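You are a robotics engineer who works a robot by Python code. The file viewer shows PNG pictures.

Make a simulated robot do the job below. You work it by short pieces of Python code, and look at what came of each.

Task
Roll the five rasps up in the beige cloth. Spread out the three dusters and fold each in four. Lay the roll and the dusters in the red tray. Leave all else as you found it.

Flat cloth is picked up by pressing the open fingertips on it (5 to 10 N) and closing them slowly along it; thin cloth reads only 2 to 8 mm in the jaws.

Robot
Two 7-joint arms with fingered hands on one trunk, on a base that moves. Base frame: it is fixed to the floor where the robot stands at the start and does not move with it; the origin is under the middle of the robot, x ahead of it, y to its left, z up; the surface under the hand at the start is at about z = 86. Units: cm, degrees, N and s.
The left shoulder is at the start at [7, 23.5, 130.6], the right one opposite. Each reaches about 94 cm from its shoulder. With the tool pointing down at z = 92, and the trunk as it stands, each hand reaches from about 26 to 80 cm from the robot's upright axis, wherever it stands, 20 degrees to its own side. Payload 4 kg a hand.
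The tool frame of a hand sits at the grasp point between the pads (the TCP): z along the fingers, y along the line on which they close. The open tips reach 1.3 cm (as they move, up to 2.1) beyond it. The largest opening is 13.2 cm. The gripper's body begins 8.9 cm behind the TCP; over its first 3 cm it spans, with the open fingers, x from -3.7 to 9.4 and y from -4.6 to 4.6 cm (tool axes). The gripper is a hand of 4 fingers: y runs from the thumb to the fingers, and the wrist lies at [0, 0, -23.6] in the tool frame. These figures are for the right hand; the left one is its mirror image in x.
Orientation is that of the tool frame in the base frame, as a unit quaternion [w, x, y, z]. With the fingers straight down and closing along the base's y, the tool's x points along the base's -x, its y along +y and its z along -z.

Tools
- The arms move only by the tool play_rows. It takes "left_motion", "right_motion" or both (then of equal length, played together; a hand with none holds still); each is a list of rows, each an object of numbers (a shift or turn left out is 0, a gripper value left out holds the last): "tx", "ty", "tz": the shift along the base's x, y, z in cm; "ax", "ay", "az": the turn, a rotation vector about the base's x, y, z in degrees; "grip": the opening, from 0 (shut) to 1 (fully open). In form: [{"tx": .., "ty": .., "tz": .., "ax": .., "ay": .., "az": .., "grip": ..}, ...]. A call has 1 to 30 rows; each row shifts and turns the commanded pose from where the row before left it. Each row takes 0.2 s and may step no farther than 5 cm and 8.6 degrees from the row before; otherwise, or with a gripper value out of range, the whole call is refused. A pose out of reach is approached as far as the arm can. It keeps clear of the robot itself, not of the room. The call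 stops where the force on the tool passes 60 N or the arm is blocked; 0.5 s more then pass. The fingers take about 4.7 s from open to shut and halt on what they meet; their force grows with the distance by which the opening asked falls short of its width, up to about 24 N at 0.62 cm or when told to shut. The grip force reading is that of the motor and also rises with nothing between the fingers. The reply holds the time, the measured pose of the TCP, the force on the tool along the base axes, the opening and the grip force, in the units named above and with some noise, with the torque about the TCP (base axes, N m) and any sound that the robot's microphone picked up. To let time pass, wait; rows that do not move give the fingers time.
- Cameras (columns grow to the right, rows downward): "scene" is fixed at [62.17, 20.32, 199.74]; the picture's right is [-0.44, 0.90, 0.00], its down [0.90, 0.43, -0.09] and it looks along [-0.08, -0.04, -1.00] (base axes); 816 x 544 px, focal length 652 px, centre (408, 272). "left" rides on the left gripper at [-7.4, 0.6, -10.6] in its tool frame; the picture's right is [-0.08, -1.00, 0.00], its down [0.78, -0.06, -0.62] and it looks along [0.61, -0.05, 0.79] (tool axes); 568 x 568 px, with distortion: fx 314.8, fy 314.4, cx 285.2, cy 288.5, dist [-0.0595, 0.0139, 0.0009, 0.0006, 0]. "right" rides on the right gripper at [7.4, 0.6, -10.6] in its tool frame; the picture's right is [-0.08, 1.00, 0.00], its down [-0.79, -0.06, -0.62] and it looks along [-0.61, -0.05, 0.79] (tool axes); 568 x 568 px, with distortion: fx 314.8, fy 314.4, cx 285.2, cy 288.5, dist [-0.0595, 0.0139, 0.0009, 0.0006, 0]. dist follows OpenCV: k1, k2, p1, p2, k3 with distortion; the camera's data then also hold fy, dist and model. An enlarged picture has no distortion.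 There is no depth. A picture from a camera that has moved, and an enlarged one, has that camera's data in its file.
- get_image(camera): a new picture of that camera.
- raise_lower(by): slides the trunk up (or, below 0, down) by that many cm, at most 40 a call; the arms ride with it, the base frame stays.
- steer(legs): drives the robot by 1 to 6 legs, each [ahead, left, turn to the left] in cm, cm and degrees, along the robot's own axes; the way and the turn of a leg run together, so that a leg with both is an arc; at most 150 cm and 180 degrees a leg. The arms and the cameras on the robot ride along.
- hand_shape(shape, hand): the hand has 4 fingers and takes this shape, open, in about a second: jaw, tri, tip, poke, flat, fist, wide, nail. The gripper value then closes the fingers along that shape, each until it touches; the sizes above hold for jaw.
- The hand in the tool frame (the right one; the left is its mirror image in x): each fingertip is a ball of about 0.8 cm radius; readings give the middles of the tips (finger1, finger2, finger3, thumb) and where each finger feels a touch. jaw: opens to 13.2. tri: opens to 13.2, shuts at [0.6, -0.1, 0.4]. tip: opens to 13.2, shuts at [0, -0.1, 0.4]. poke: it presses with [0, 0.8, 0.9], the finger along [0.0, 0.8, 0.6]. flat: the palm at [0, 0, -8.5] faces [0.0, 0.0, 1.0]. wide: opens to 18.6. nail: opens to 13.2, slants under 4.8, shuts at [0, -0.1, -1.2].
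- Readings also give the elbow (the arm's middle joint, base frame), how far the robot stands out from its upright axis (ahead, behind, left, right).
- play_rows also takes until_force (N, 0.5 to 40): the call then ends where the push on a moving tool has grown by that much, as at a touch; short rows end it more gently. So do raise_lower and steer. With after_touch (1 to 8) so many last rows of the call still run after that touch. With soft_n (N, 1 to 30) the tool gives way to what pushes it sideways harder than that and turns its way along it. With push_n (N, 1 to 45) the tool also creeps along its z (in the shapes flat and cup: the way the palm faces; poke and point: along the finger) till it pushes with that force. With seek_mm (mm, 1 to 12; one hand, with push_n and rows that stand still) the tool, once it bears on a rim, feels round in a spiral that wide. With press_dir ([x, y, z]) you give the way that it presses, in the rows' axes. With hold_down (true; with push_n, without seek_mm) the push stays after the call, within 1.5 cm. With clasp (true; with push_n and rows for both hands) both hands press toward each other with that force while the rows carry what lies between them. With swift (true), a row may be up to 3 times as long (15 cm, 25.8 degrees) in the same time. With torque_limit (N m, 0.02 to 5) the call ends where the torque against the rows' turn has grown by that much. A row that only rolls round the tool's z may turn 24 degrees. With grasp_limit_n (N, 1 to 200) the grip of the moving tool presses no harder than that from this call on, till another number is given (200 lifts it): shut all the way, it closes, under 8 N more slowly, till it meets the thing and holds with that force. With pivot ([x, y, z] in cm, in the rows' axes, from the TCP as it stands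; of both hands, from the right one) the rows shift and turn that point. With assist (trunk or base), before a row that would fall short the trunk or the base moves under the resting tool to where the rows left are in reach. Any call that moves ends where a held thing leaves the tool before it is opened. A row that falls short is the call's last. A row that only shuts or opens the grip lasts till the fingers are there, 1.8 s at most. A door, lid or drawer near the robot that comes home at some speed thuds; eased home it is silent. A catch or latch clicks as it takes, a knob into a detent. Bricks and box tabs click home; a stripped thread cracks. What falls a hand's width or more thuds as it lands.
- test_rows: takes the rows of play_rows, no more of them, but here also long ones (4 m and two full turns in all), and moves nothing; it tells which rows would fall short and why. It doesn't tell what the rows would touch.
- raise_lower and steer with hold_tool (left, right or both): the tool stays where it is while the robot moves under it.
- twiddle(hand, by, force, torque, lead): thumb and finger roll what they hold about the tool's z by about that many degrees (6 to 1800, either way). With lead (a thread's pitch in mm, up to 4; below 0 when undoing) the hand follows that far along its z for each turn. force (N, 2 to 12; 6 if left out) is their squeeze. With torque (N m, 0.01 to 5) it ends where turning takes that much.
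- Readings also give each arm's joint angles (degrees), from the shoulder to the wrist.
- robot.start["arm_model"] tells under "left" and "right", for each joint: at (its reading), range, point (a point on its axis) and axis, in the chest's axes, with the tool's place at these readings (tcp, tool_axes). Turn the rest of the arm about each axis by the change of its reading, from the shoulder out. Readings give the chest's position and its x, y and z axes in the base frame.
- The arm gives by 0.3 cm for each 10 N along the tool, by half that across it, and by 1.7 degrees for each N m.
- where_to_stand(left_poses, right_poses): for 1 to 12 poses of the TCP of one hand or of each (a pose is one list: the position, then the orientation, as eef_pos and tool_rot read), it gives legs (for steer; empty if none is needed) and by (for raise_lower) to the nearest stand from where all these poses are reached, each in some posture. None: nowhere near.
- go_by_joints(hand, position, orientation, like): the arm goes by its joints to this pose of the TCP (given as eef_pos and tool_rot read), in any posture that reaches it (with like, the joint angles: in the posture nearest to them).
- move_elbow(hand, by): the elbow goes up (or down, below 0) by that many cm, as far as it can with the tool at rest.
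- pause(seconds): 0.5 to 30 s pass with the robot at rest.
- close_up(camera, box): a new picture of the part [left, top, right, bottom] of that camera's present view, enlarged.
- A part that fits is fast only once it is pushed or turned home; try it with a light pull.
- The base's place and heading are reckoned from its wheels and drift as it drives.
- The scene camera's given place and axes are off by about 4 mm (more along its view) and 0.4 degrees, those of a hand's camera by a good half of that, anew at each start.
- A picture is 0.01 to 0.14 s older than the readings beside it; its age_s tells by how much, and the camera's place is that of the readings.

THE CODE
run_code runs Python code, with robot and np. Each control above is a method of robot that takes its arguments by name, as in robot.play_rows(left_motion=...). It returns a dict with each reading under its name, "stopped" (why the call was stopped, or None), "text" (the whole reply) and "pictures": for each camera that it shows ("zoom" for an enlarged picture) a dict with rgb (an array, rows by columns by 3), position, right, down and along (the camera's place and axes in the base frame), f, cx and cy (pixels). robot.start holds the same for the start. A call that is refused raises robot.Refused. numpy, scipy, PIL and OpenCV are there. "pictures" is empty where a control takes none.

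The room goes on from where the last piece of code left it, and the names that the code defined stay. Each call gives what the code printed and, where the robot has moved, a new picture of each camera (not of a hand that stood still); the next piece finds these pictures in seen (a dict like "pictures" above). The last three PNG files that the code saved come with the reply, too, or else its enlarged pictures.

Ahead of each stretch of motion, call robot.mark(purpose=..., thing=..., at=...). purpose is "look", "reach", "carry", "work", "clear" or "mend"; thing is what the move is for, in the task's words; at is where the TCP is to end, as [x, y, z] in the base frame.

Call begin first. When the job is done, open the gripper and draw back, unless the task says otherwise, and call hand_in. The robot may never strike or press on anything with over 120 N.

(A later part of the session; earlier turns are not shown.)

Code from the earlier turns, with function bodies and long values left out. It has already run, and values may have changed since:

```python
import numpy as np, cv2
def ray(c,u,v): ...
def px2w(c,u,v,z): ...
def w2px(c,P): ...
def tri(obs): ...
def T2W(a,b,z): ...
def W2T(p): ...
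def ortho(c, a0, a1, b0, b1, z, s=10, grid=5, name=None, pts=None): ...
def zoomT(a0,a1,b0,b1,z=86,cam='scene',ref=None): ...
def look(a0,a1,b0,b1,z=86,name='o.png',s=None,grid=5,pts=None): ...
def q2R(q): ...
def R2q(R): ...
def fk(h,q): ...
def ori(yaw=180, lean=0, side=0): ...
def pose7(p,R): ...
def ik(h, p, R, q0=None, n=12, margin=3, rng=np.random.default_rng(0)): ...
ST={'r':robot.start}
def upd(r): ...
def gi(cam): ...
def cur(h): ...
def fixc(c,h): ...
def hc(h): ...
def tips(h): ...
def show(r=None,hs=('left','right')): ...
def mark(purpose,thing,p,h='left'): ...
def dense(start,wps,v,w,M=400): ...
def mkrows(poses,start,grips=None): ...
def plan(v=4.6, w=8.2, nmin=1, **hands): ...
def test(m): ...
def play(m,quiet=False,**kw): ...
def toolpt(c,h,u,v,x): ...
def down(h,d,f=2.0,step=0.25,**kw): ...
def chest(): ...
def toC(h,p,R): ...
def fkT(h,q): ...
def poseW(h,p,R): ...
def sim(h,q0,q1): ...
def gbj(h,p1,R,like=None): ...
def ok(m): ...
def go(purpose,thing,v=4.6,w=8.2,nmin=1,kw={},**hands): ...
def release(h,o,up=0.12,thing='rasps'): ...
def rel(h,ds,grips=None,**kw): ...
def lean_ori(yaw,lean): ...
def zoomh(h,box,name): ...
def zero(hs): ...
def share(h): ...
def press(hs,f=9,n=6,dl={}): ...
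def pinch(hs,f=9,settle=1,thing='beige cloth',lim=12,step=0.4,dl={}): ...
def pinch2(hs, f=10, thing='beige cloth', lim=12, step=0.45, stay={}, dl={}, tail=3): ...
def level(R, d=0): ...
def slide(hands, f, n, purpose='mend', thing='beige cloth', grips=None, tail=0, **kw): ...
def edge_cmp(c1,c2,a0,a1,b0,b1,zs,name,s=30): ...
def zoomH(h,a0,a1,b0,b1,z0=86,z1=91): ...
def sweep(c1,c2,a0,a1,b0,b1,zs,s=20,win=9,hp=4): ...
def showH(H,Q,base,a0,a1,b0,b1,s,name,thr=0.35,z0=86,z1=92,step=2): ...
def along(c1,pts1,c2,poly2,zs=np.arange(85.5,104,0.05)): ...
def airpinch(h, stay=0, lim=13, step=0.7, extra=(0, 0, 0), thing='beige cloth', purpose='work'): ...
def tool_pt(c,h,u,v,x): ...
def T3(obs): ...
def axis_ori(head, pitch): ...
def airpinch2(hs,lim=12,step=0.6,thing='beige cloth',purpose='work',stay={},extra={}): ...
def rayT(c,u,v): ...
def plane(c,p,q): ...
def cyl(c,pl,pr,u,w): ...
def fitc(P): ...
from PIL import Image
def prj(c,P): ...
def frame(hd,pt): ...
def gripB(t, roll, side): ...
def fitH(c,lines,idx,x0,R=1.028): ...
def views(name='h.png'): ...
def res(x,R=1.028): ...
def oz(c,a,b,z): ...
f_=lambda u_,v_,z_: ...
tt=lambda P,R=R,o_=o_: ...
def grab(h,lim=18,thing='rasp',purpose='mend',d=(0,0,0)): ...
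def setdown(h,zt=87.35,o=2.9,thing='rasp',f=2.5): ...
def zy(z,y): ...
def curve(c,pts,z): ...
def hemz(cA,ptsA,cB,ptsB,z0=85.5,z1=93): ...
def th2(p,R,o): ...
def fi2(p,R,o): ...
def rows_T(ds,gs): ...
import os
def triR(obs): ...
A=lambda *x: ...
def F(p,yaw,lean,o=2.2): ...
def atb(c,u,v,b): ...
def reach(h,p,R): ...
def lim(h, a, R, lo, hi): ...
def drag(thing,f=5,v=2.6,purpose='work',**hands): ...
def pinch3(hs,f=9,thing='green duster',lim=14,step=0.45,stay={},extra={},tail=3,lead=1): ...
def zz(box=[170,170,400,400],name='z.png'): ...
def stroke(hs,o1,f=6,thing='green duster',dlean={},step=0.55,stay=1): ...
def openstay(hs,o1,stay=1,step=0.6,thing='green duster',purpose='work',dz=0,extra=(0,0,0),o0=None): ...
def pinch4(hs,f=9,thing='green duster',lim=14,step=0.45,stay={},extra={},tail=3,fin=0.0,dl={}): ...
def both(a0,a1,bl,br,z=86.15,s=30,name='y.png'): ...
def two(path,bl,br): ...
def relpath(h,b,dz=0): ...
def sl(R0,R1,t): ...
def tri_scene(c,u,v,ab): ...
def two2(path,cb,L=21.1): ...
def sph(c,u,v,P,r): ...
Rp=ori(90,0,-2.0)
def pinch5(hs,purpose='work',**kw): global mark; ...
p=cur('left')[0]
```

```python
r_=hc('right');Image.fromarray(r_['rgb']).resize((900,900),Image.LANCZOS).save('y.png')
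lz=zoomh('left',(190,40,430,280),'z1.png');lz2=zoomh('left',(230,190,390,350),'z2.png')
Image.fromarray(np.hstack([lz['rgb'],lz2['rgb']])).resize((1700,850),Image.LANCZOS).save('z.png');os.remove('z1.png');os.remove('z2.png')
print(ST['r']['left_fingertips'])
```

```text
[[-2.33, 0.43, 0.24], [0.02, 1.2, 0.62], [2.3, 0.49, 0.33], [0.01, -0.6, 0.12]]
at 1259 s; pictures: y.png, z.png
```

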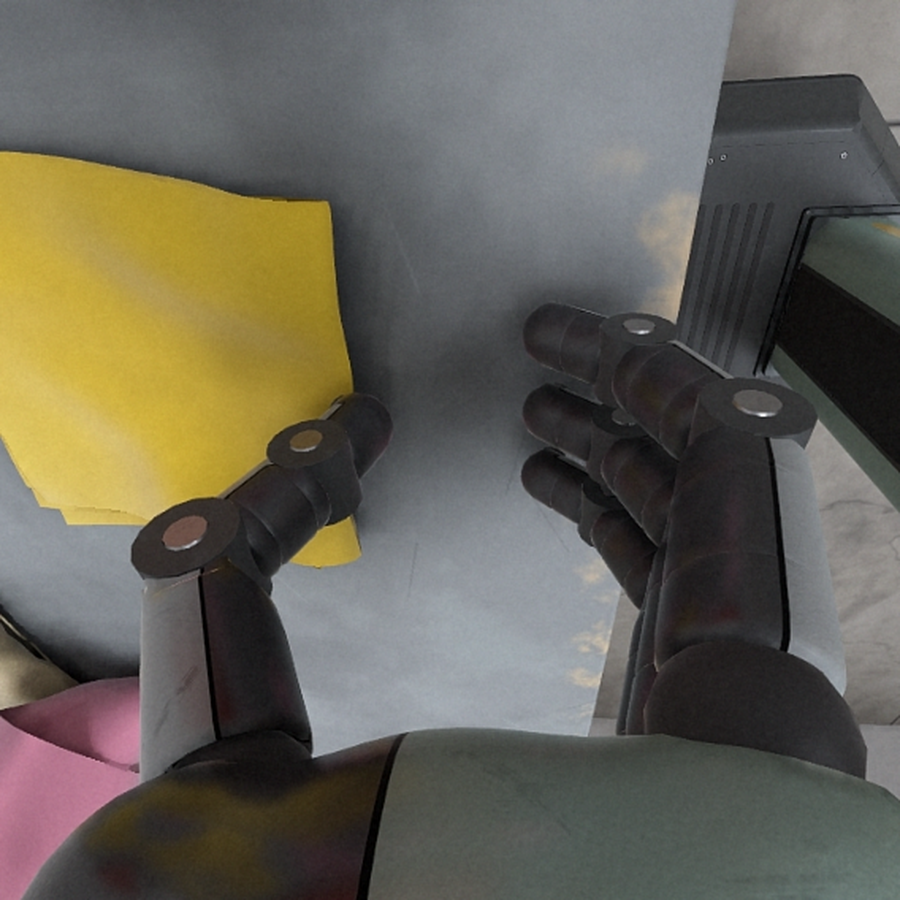

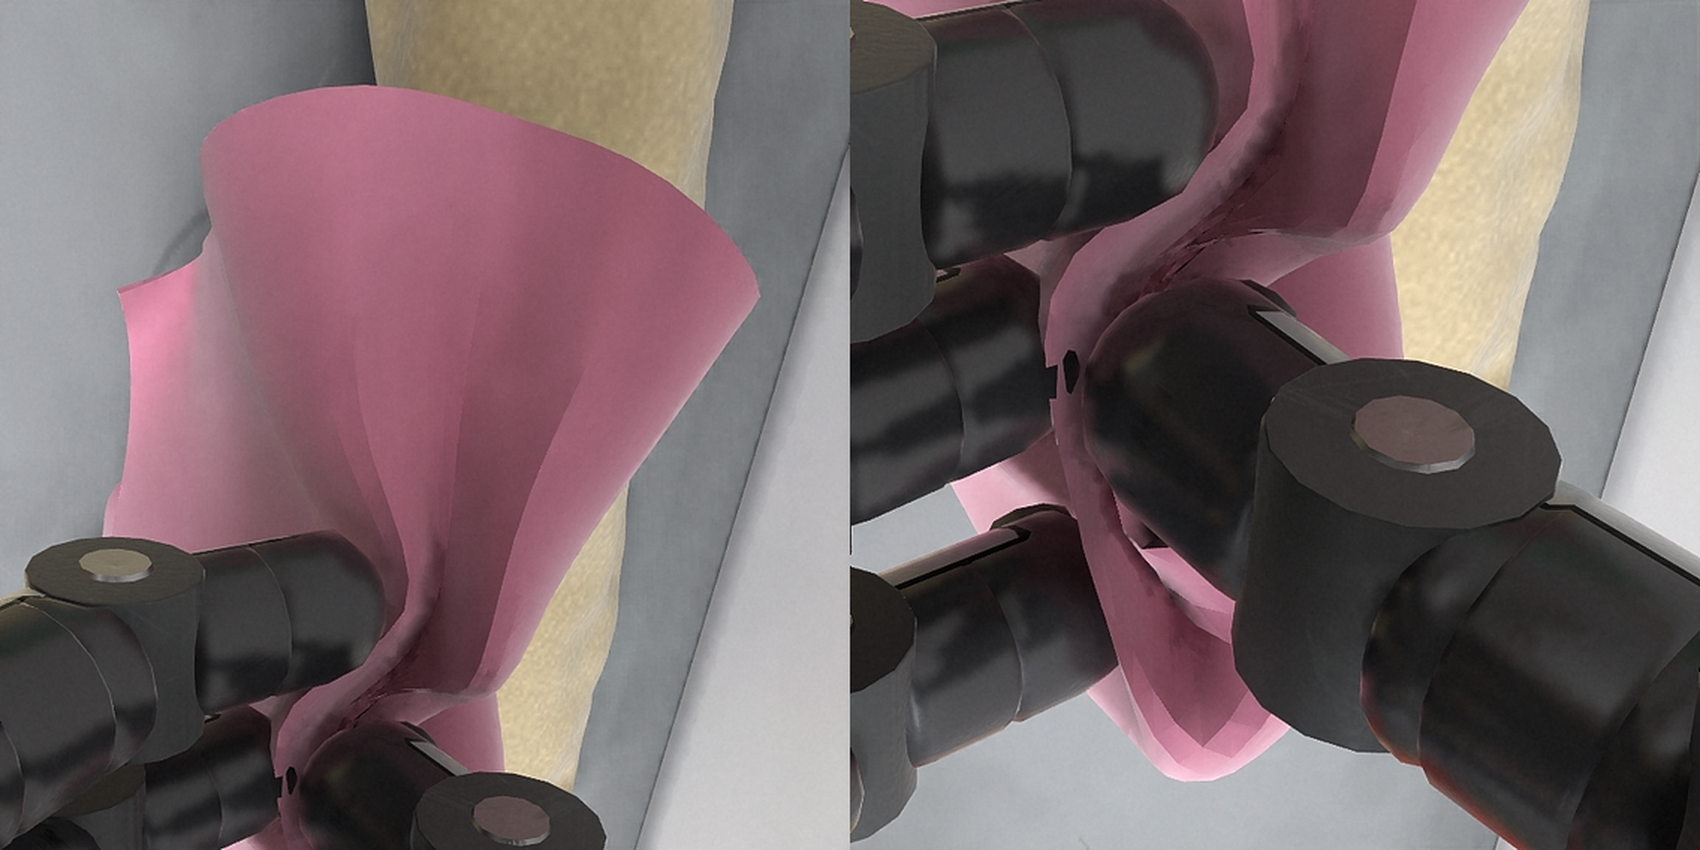

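```python
go('mend','pink duster',v=1.8,left=[(A(68.3,12,100.3),ori(180,25),None),(A(63.5,12,98.4),ori(180,26),None),(A(59,12,96.4),ori(180,24),None),(A(54.5,12,92.8),ori(180,20),None)])
lz=zoomh('left',(100,0,560,460),'z.png');look(46,78,-4,28,name='o.png',grid=2);rz=zoomh('right',(60,310,360,568),'y.png')
```

```text
t 1261.6 stopped None chest [ 13.05  10.81 130.31]
  left T [54.49 12.01 92.74] y [-0.94 -0.   -0.34] z [ 0.34  0.   -0.94] F [-0.24 -0.15  0.6 ] open 0.34 gf 12.4 q [ 104.    5. -119.  125.  -69.  -22.   28.]
  >> left joints allow a turn about the tool's z of: [210.0, -140.0]
at 1262 s; pictures: scene, left, z.png, o.png, y.png
```

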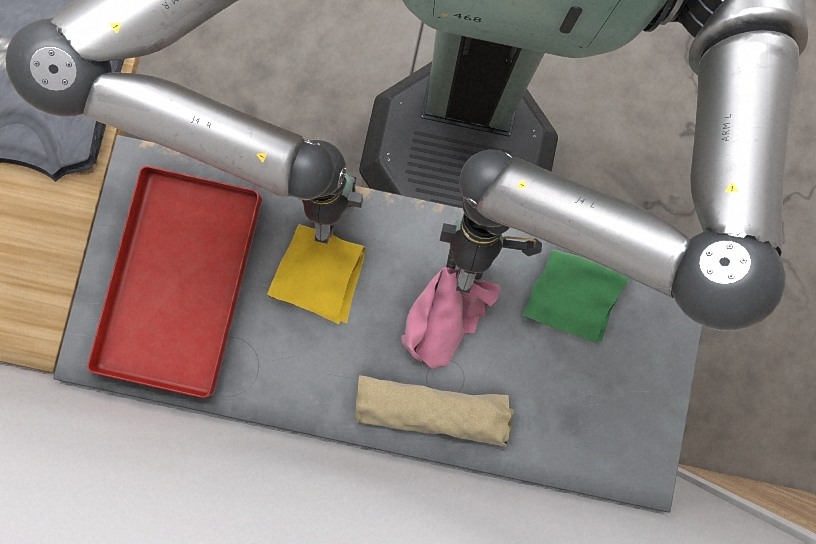

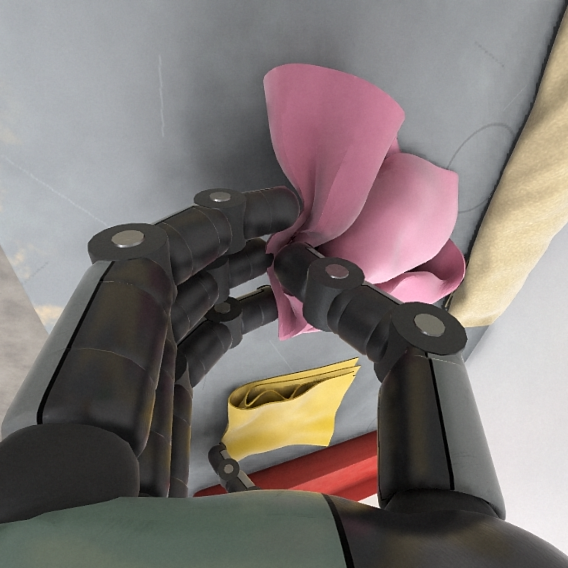

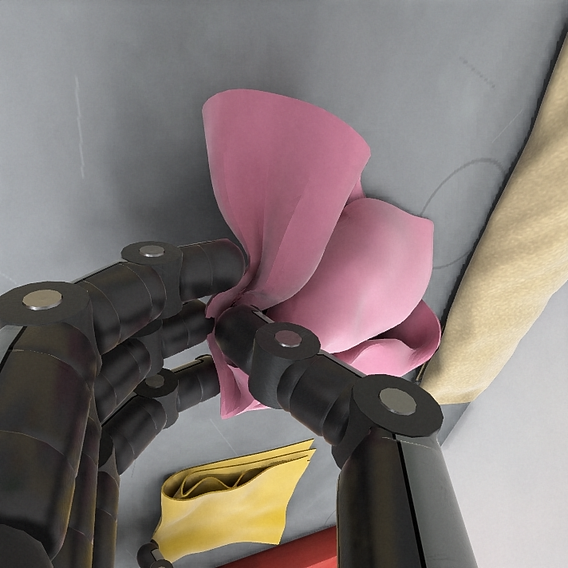

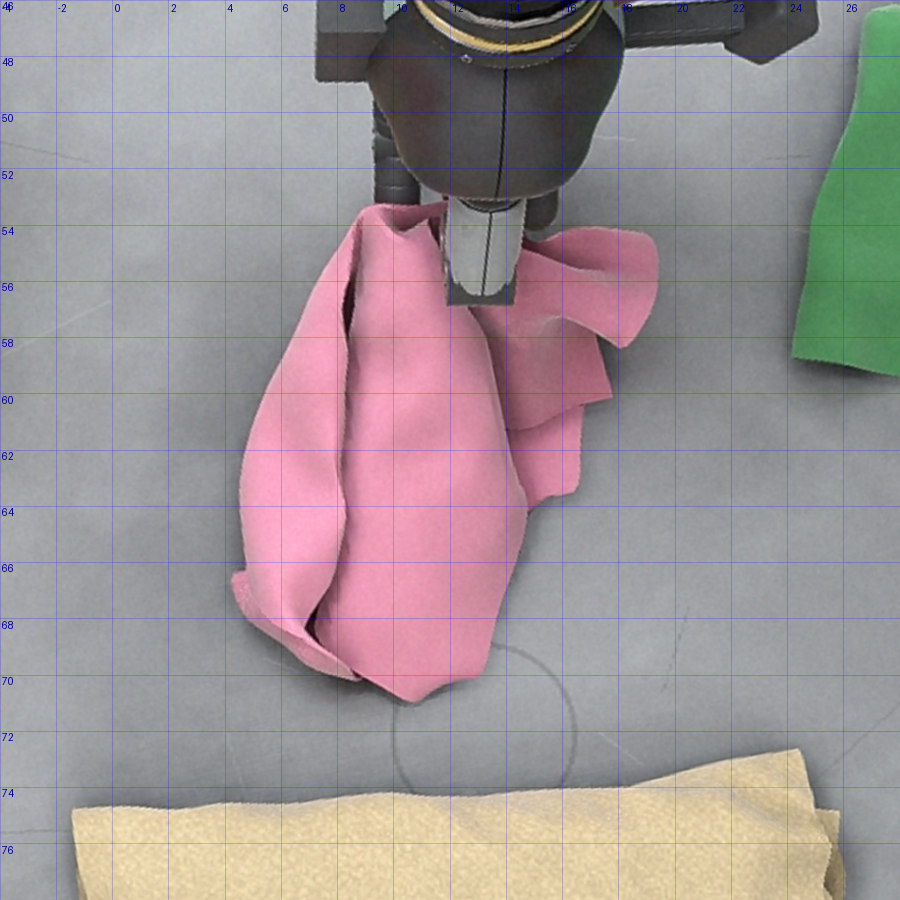

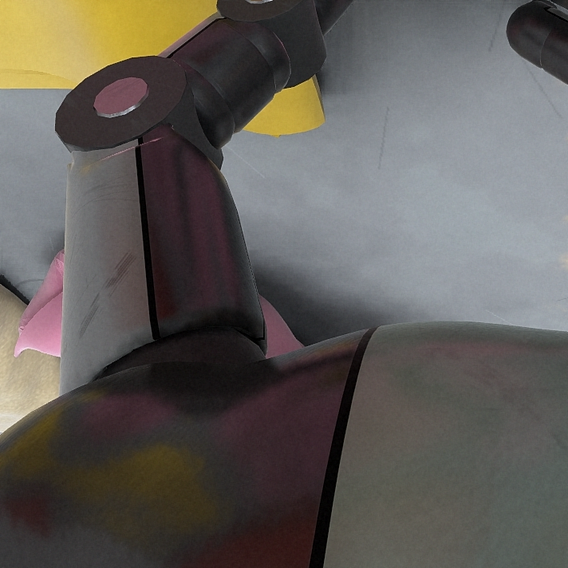

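```python
go('mend','pink duster',v=1.6,left=[(A(52,12.5,90.4),ori(180,14),None),(A(50.0,13,88.4),ori(180,8),None)])
t=tips('left')[3]
go('mend','pink duster',v=1.5,w=4,nmin=6,left=[(A(49.3,13,88.6),ori(180,5),3.6),(A(48,14,91),ori(180,0),3.6),(A(48,24,97),ori(180,-6),1.8)])
look(42,78,-6,30,name='o.png',grid=2);l_=hc('left');Image.fromarray(l_['rgb']).resize((900,900),Image.LANCZOS).save('y.png')
```

```text
t 1263.2 stopped None chest [ 13.05  10.82 130.31]
  left T [50.   12.99 88.44] y [-0.99  0.01 -0.14] z [ 0.14 -0.   -0.99] F [-0.36 -0.22  0.6 ] open 0.32 gf 12.0 q [  98.    8. -120.  124.  -64.  -17.   21.]
  >> left joints allow a turn about the tool's z of: [200.0, -150.0]
t 1266.3 stopped None chest [ 13.03  10.87 130.22]
  left T [48.01 24.02 96.98] y [-0.99 -0.    0.11] z [-0.11 -0.   -0.99] F [-0.63 -0.05 -0.3 ] open 1.87 gf 0.0 q [ 111.   34. -118.  134.  -66.    7.    6.]
  >> left joints allow a turn about the tool's z of: [180.0, -160.0]
at 1266 s; pictures: scene, left, o.png, y.png
```

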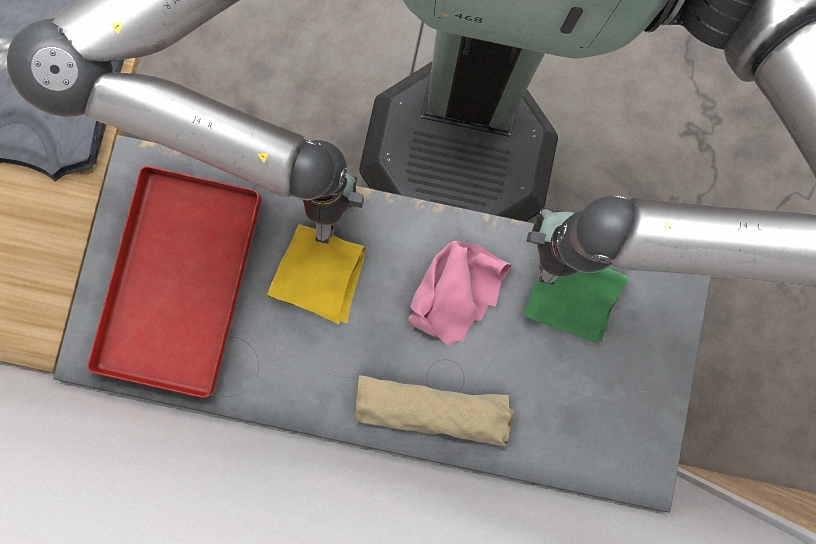

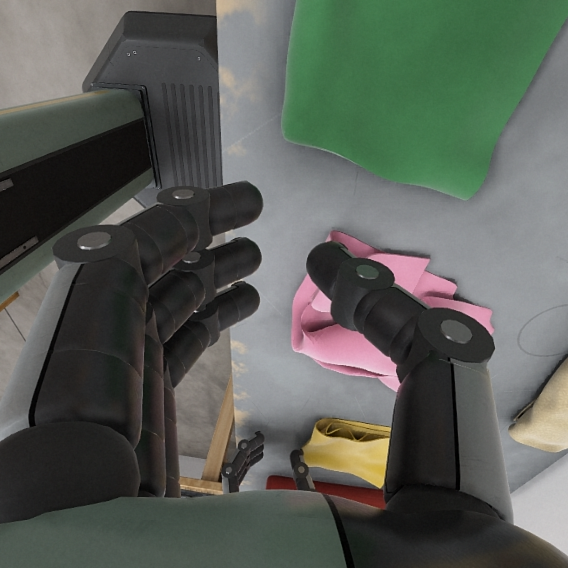

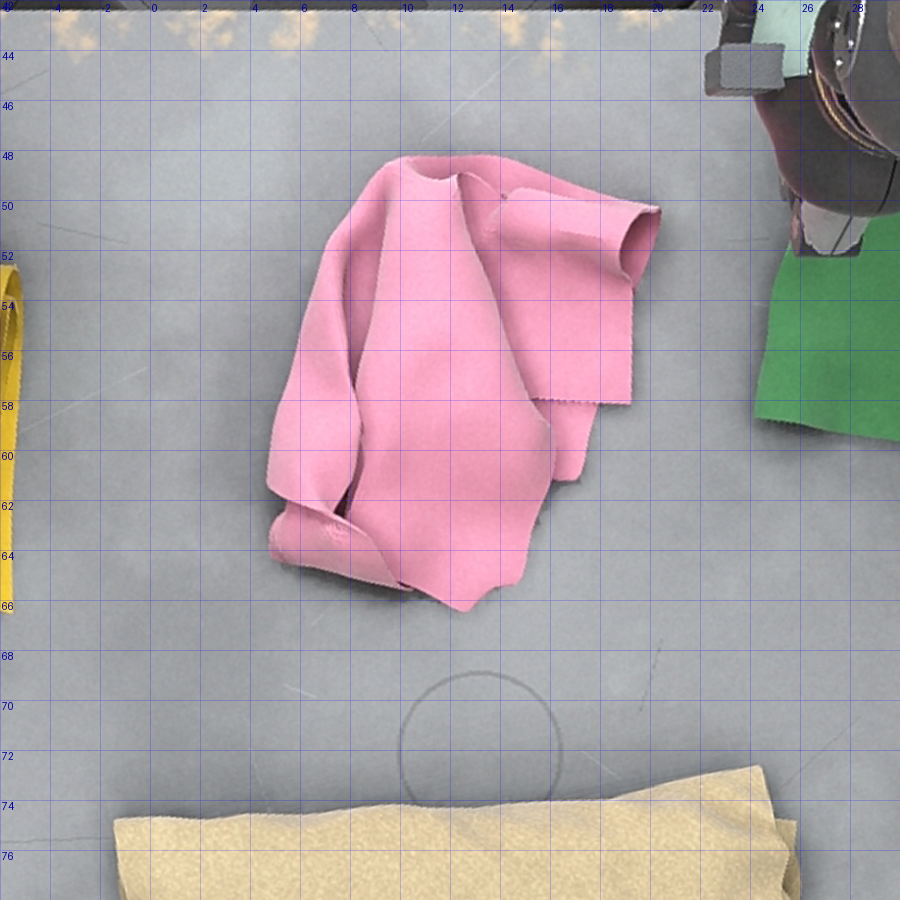

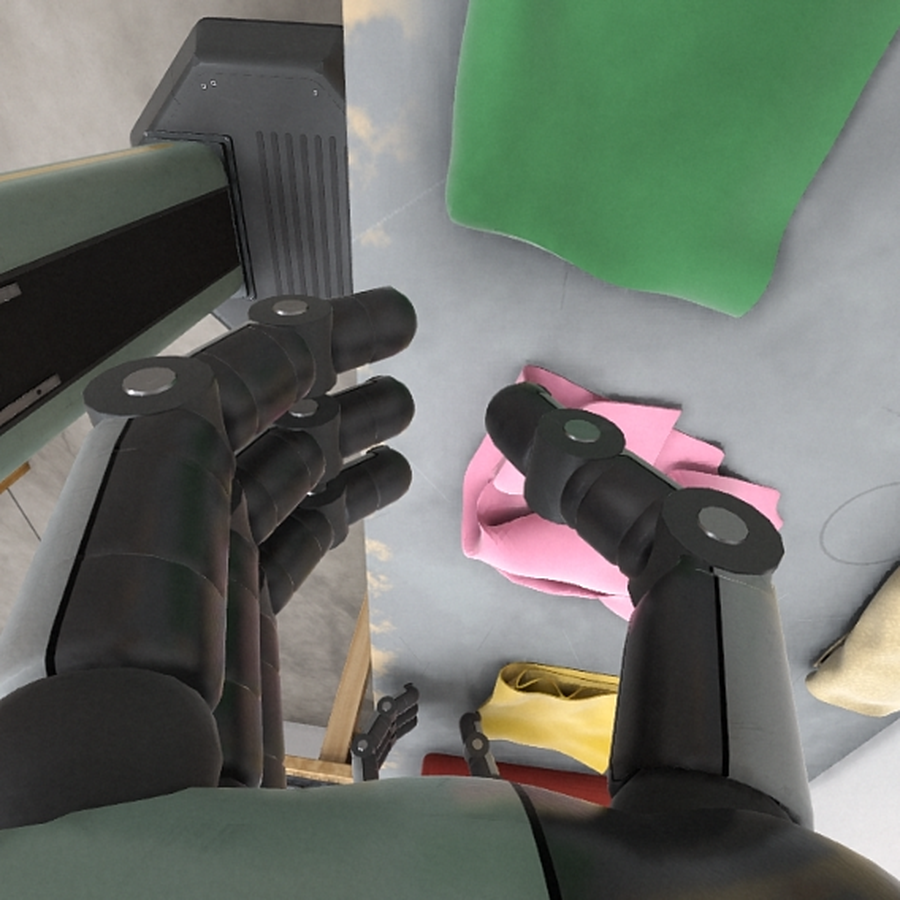

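```python
look(46,68,2,24,name='o.png',grid=1)
lz=zoomh('left',(290,210,510,430),'y.png');rz=zoomh('right',(130,380,330,480),'z.png')
```

```text
at 1266 s; pictures: o.png, y.png, z.png
```

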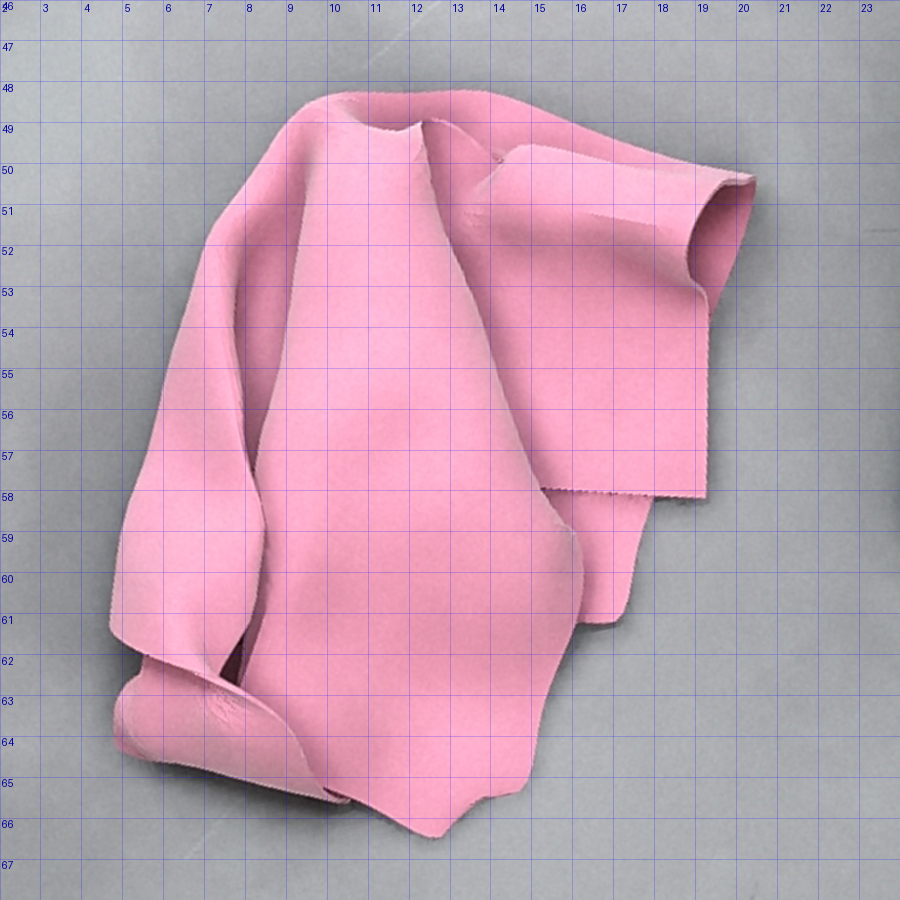

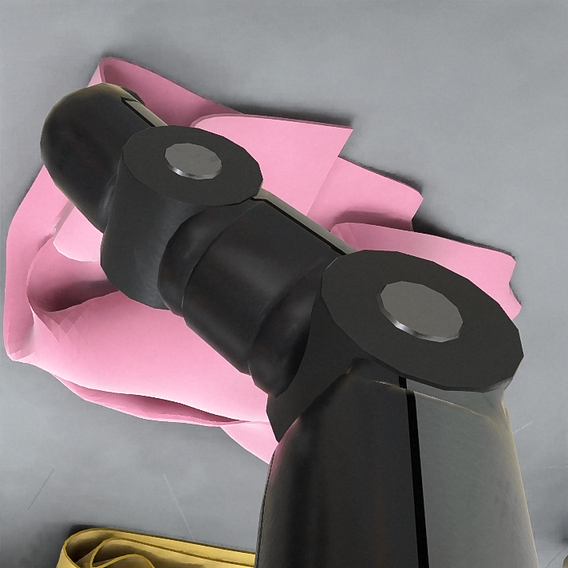

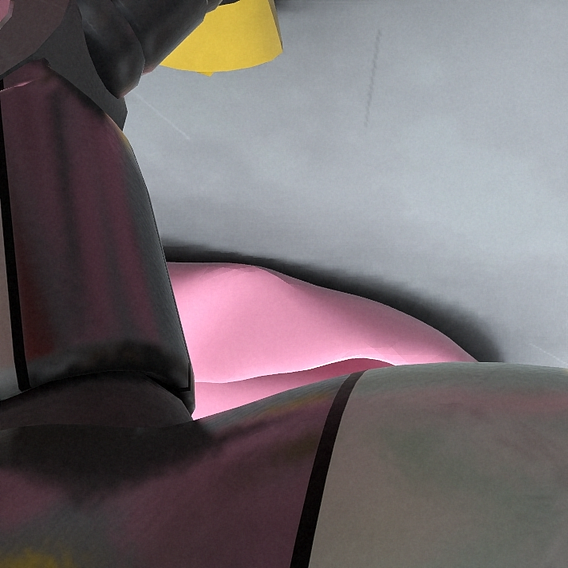

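```python
Rk=ori(225,-15,-15);p=cur('left')[0]
pt=th2(A(57.4,18.6,88.0),Rk,3.8)
go('mend','pink duster',left=[(A(53,20.5,95),ori(205,-11,-8),3.8),(pt+A(0,0.3,2),Rk,3.8),(pt,Rk,3.8)])
print(tips('left'))
l_=hc('left');ortho(l_,51,64,11,25,86.2,s=64,grid=1,name='y.png',pts=[t[:2] for t in tips('left')])
```

```text
t 1268.6 stopped None chest [ 13.07  10.86 130.1 ]
  left T [55.67 16.87 89.45] y [-0.65 -0.66  0.36] z [-0.26 -0.25 -0.93] F [-0.75 -0.13  0.2 ] open 3.77 gf 0.0 q [  94.   30. -116.  105.  -56.   16.   30.]
  >> left joints allow a turn about the tool's z of: [210.0, -150.0]
[[52.22 16.56 90.04]
 [53.8  14.96 89.95]
 [55.36 13.32 89.89]
 [57.44 18.64 88.14]]
at 1269 s; pictures: scene, left, y.png
```

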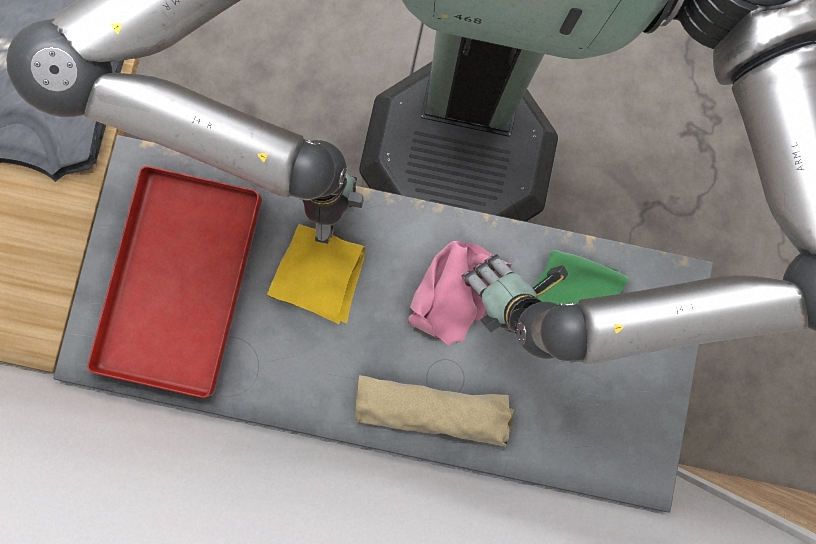

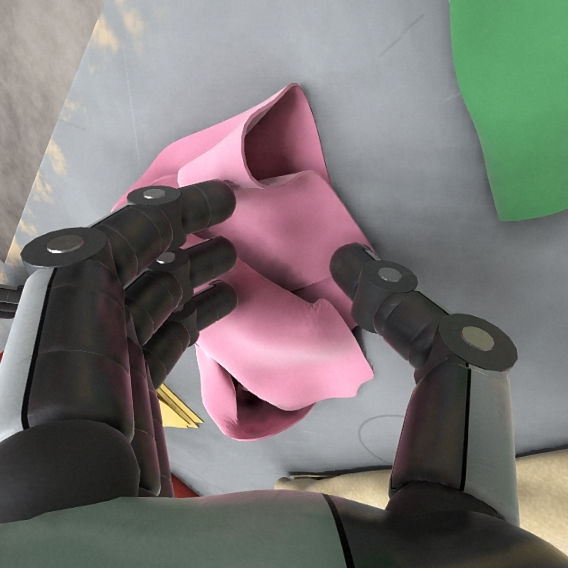

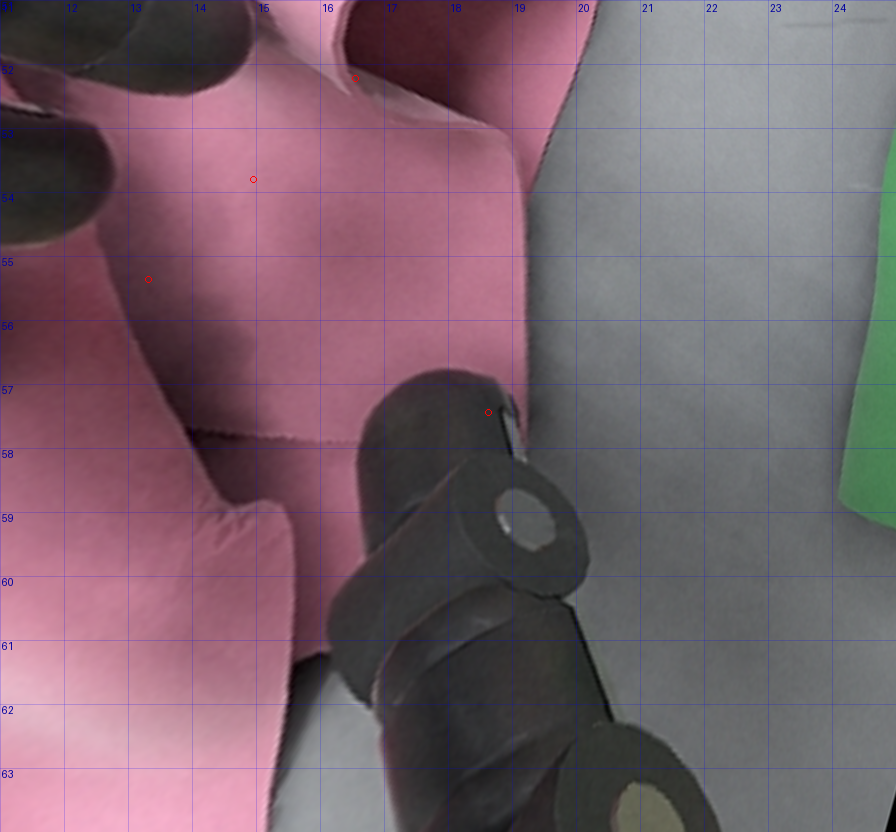

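```python
go('mend','pink duster',v=1.0,left=[(th2(A(57.35,18.6,87.05),Rk,3.8),Rk,3.8)])
zero(['left']);mark('mend','pink duster',cur('left')[0],'left')
press(['left'],f=6,n=5)
p=cur('left')[0];t=tips('left')[3];d=p-t;print(t)
drag('pink duster',f=6,v=1.2,purpose='mend',left=[(58.2+d[0],20.3+d[1],225),(62+d[0],23+d[1],225),(65.5+d[0],25.5+d[1],225)])
print(tips('left'))
look(44,78,0,34,name='o.png',grid=2);l_=hc('left');ortho(l_,52,72,12,32,86.2,s=42,grid=1,name='y.png',pts=[t[:2] for t in tips('left')])
```

```text
t 1269.3 stopped None chest [ 13.06  10.87 130.1 ]
  left T [55.55 16.8  88.47] y [-0.66 -0.66  0.36] z [-0.25 -0.26 -0.93] F [-0.59  0.55  0.5 ] open 3.77 gf 0.1 q [  93.   30. -116.  105.  -55.   14.   29.]
  >> left joints allow a turn about the tool's z of: [210.0, -150.0]
left thumb share,F,x (1.09, 6.9, 0.0) z 88.36 tips z [0.43 0.5  0.56 0.37] [0.15, -0.21, 0.08] None
[57.27 18.45 87.04]
t 1273.5 stopped None chest [ 12.82  10.79 130.1 ]
  left T [63.49 23.28 88.17] y [-0.67 -0.66  0.35] z [-0.24 -0.26 -0.94] F [-3.98 -3.26 17.9 ] open 3.83 gf 0.0 q [  94.   31. -119.   88.  -57.   24.   14.]
  >> left joints allow a turn about the tool's z of: [200.0, -170.0]
[[60.02 22.99 88.69]
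 [61.6  21.38 88.65]
 [63.16 19.74 88.64]
 [65.25 24.96 86.85]]
at 1274 s; pictures: scene, left, o.png, y.png
```

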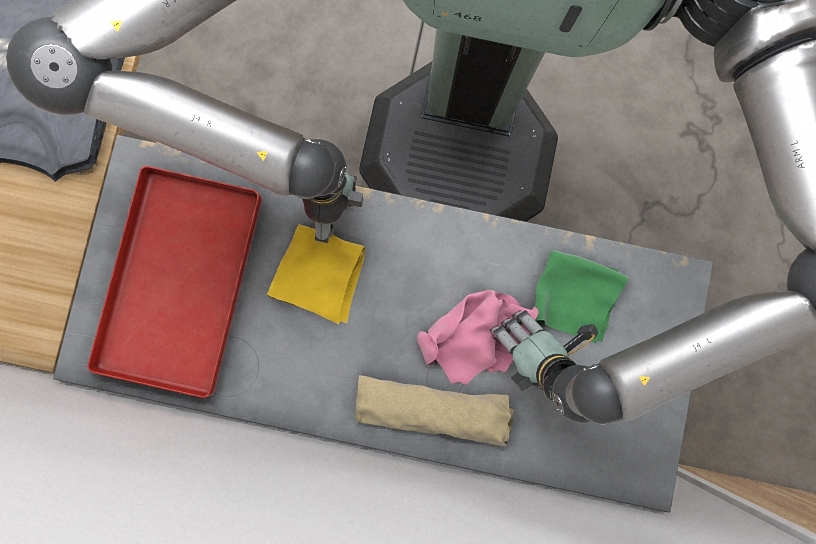

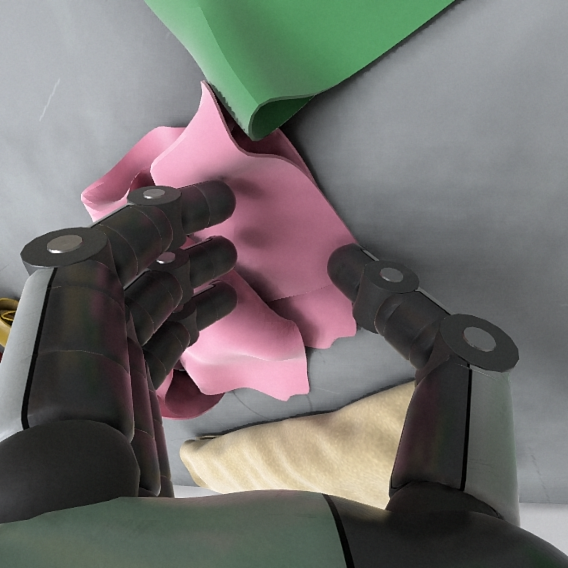

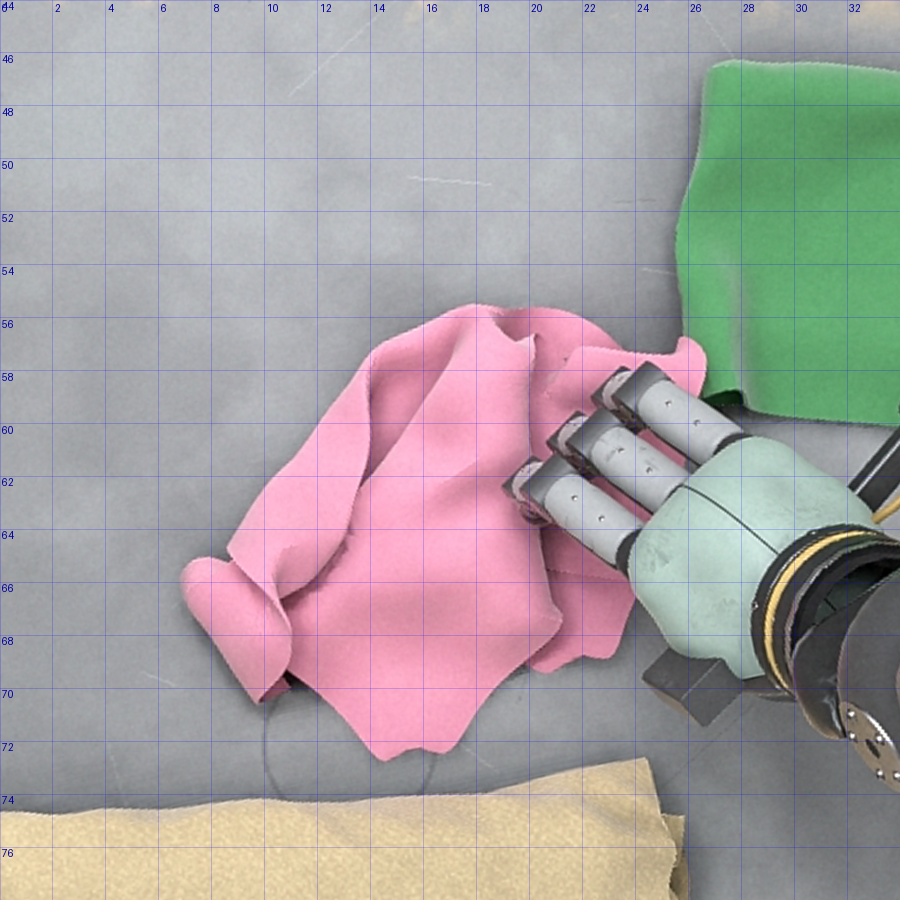

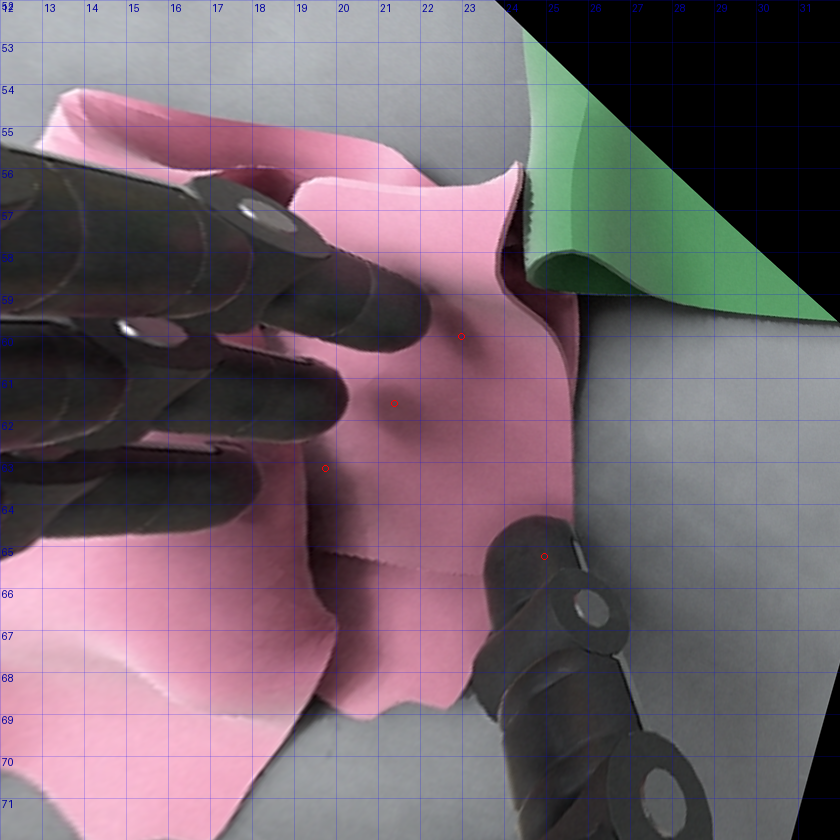

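```python
mark('mend','pink duster',cur('left')[0],'left')
press(['left'],f=8,n=3)
pr=cur('right')[0]
go('mend','pink duster',right=[(pr+A(-0.3,0,3),ori(180,3),1.8),(A(55,-1,95),ori(180),1.8),(A(63.5,10.3,92.5),ori(180,0,4),1.8),(A(63.6,10.8,90.3),ori(180,0,4),1.8)])
print(tips('right'))
r_=hc('right');ortho(r_,54,74,2,24,87,s=42,grid=1,name='y.png',pts=[t[:2] for t in tips('right')])
```

```text
left thumb share,F,x (1.06, 10.4, -0.2) z 88.44 tips z [0.43 0.5  0.56 0.41] [0.19, -0.26, 0.01] None
t 1277.4 stopped None chest [ 13.09  10.97 130.26]
  right T [63.66 10.87 90.31] y [-1.  0.  0.] z [-0.    0.06 -1.  ] F [-0.36 -0.63  0.8 ] open 1.77 gf 0.1 q [  96.    8. -113.   89.  -64.    6.   -7.]
  >> left_still pressing with: 8 | right joints allow a turn about the tool's z of: [190.0, -180.0]
[[61.95  8.62 89.58]
 [61.91 10.86 89.71]
 [61.96 13.15 89.94]
 [65.57 10.87 89.87]]
at 1277 s; pictures: scene, right, left, y.png
```

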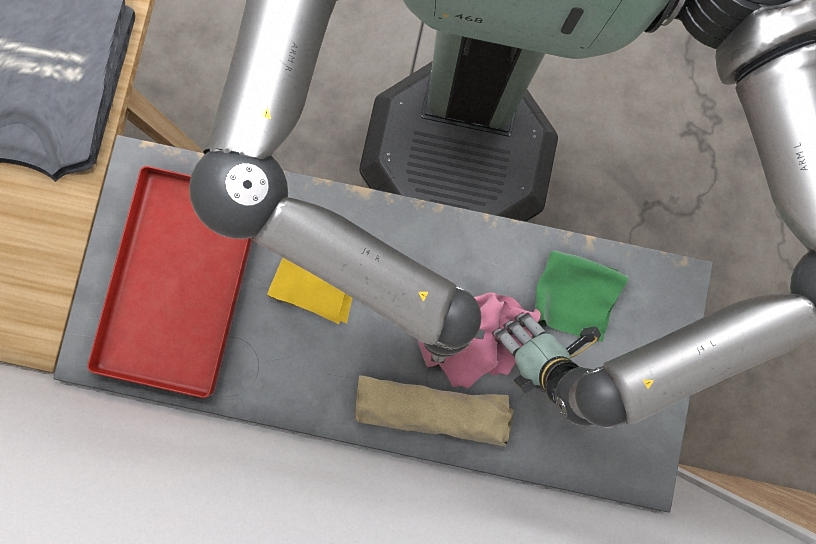

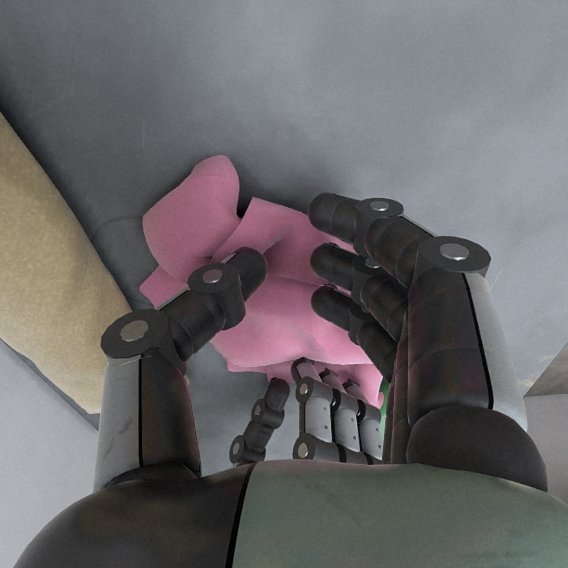

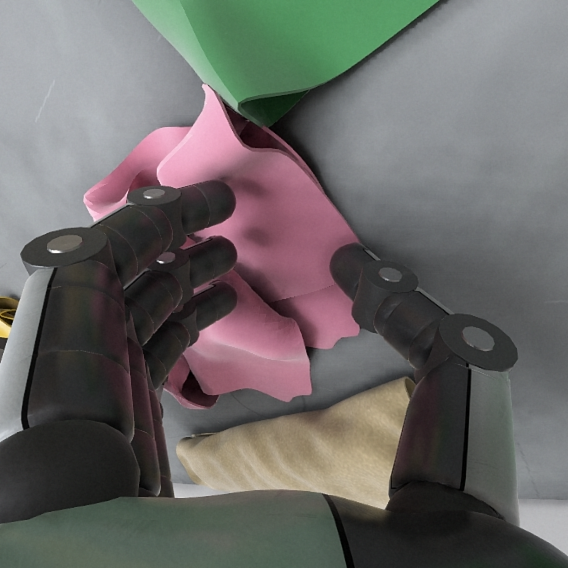

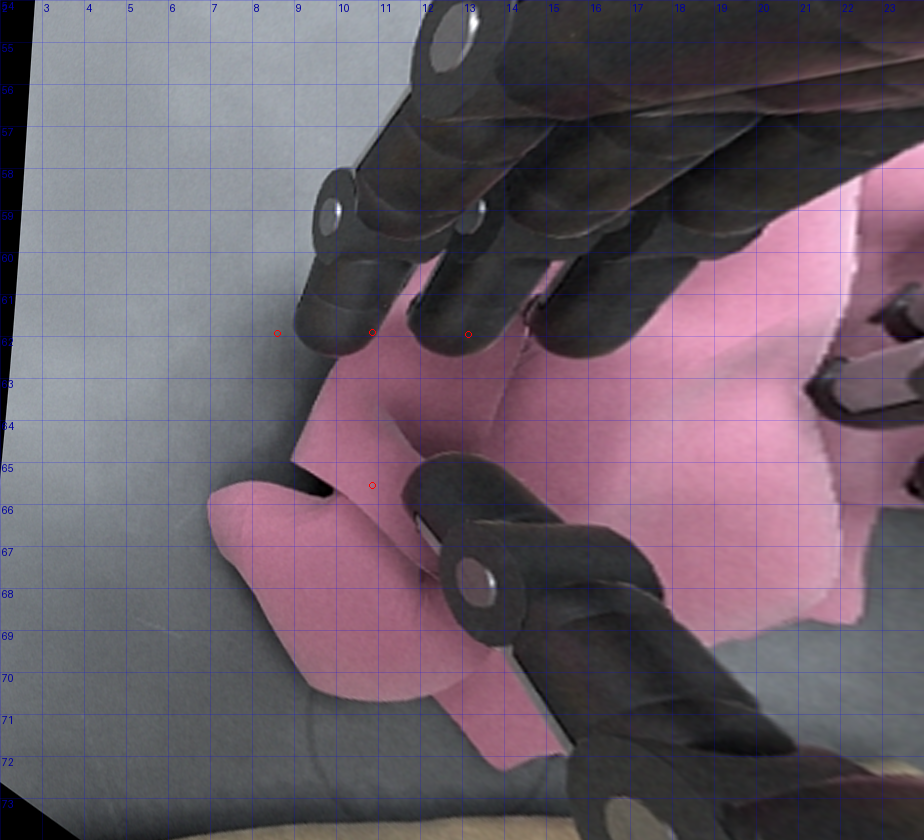

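```python
go('mend','pink duster',v=1.2,right=[(A(63.7,11,88.1),ori(180,0,1),1.8)])
zero(['right']);mark('mend','pink duster',cur('right')[0],'right')
press(['right'],f=5,n=6)
drag('pink duster',f=5,v=1.2,purpose='mend',right=[(62.5,7,180),(60.5,3.0,180)])
look(44,78,-8,34,name='o.png',grid=2);l_=hc('left');ortho(l_,52,72,10,30,86.2,s=42,grid=1,name='y.png',pts=[t[:2] for t in tips('left')])
```

```text
t 1278.6 stopped None chest [ 13.08  10.98 130.26]
  right T [63.67 11.04 88.09] y [-1. -0. -0.] z [ 0.    0.02 -1.  ] F [0.  0.  1.5] open 1.77 gf 0.0 q [  94.    4. -115.   86.  -64.    5.   -8.]
  >> left_still pressing with: 8 | right joints allow a turn about the tool's z of: [190.0, -180.0]
right thumb share,F,x (2.87, 1.9, -1.1) z 87.85000000000001 tips z [0.59 0.61 0.61 0.43] [0.07, -0.16, -0.01] None
t 1282.5 stopped None chest [ 13.03  10.98 130.25]
  right T [60.57  3.08 87.67] y [-1.    0.   -0.01] z [ 0.01  0.02 -1.  ] F [0.44 3.08 4.5 ] open 1.65 gf 0.0 q [  95.   18. -116.  102.  -63.   -1.   -7.]
  >> left_still pressing with: 8 | right joints allow a turn about the tool's z of: [180.0, -180.0]
at 1283 s; pictures: scene, right, o.png, y.png
```

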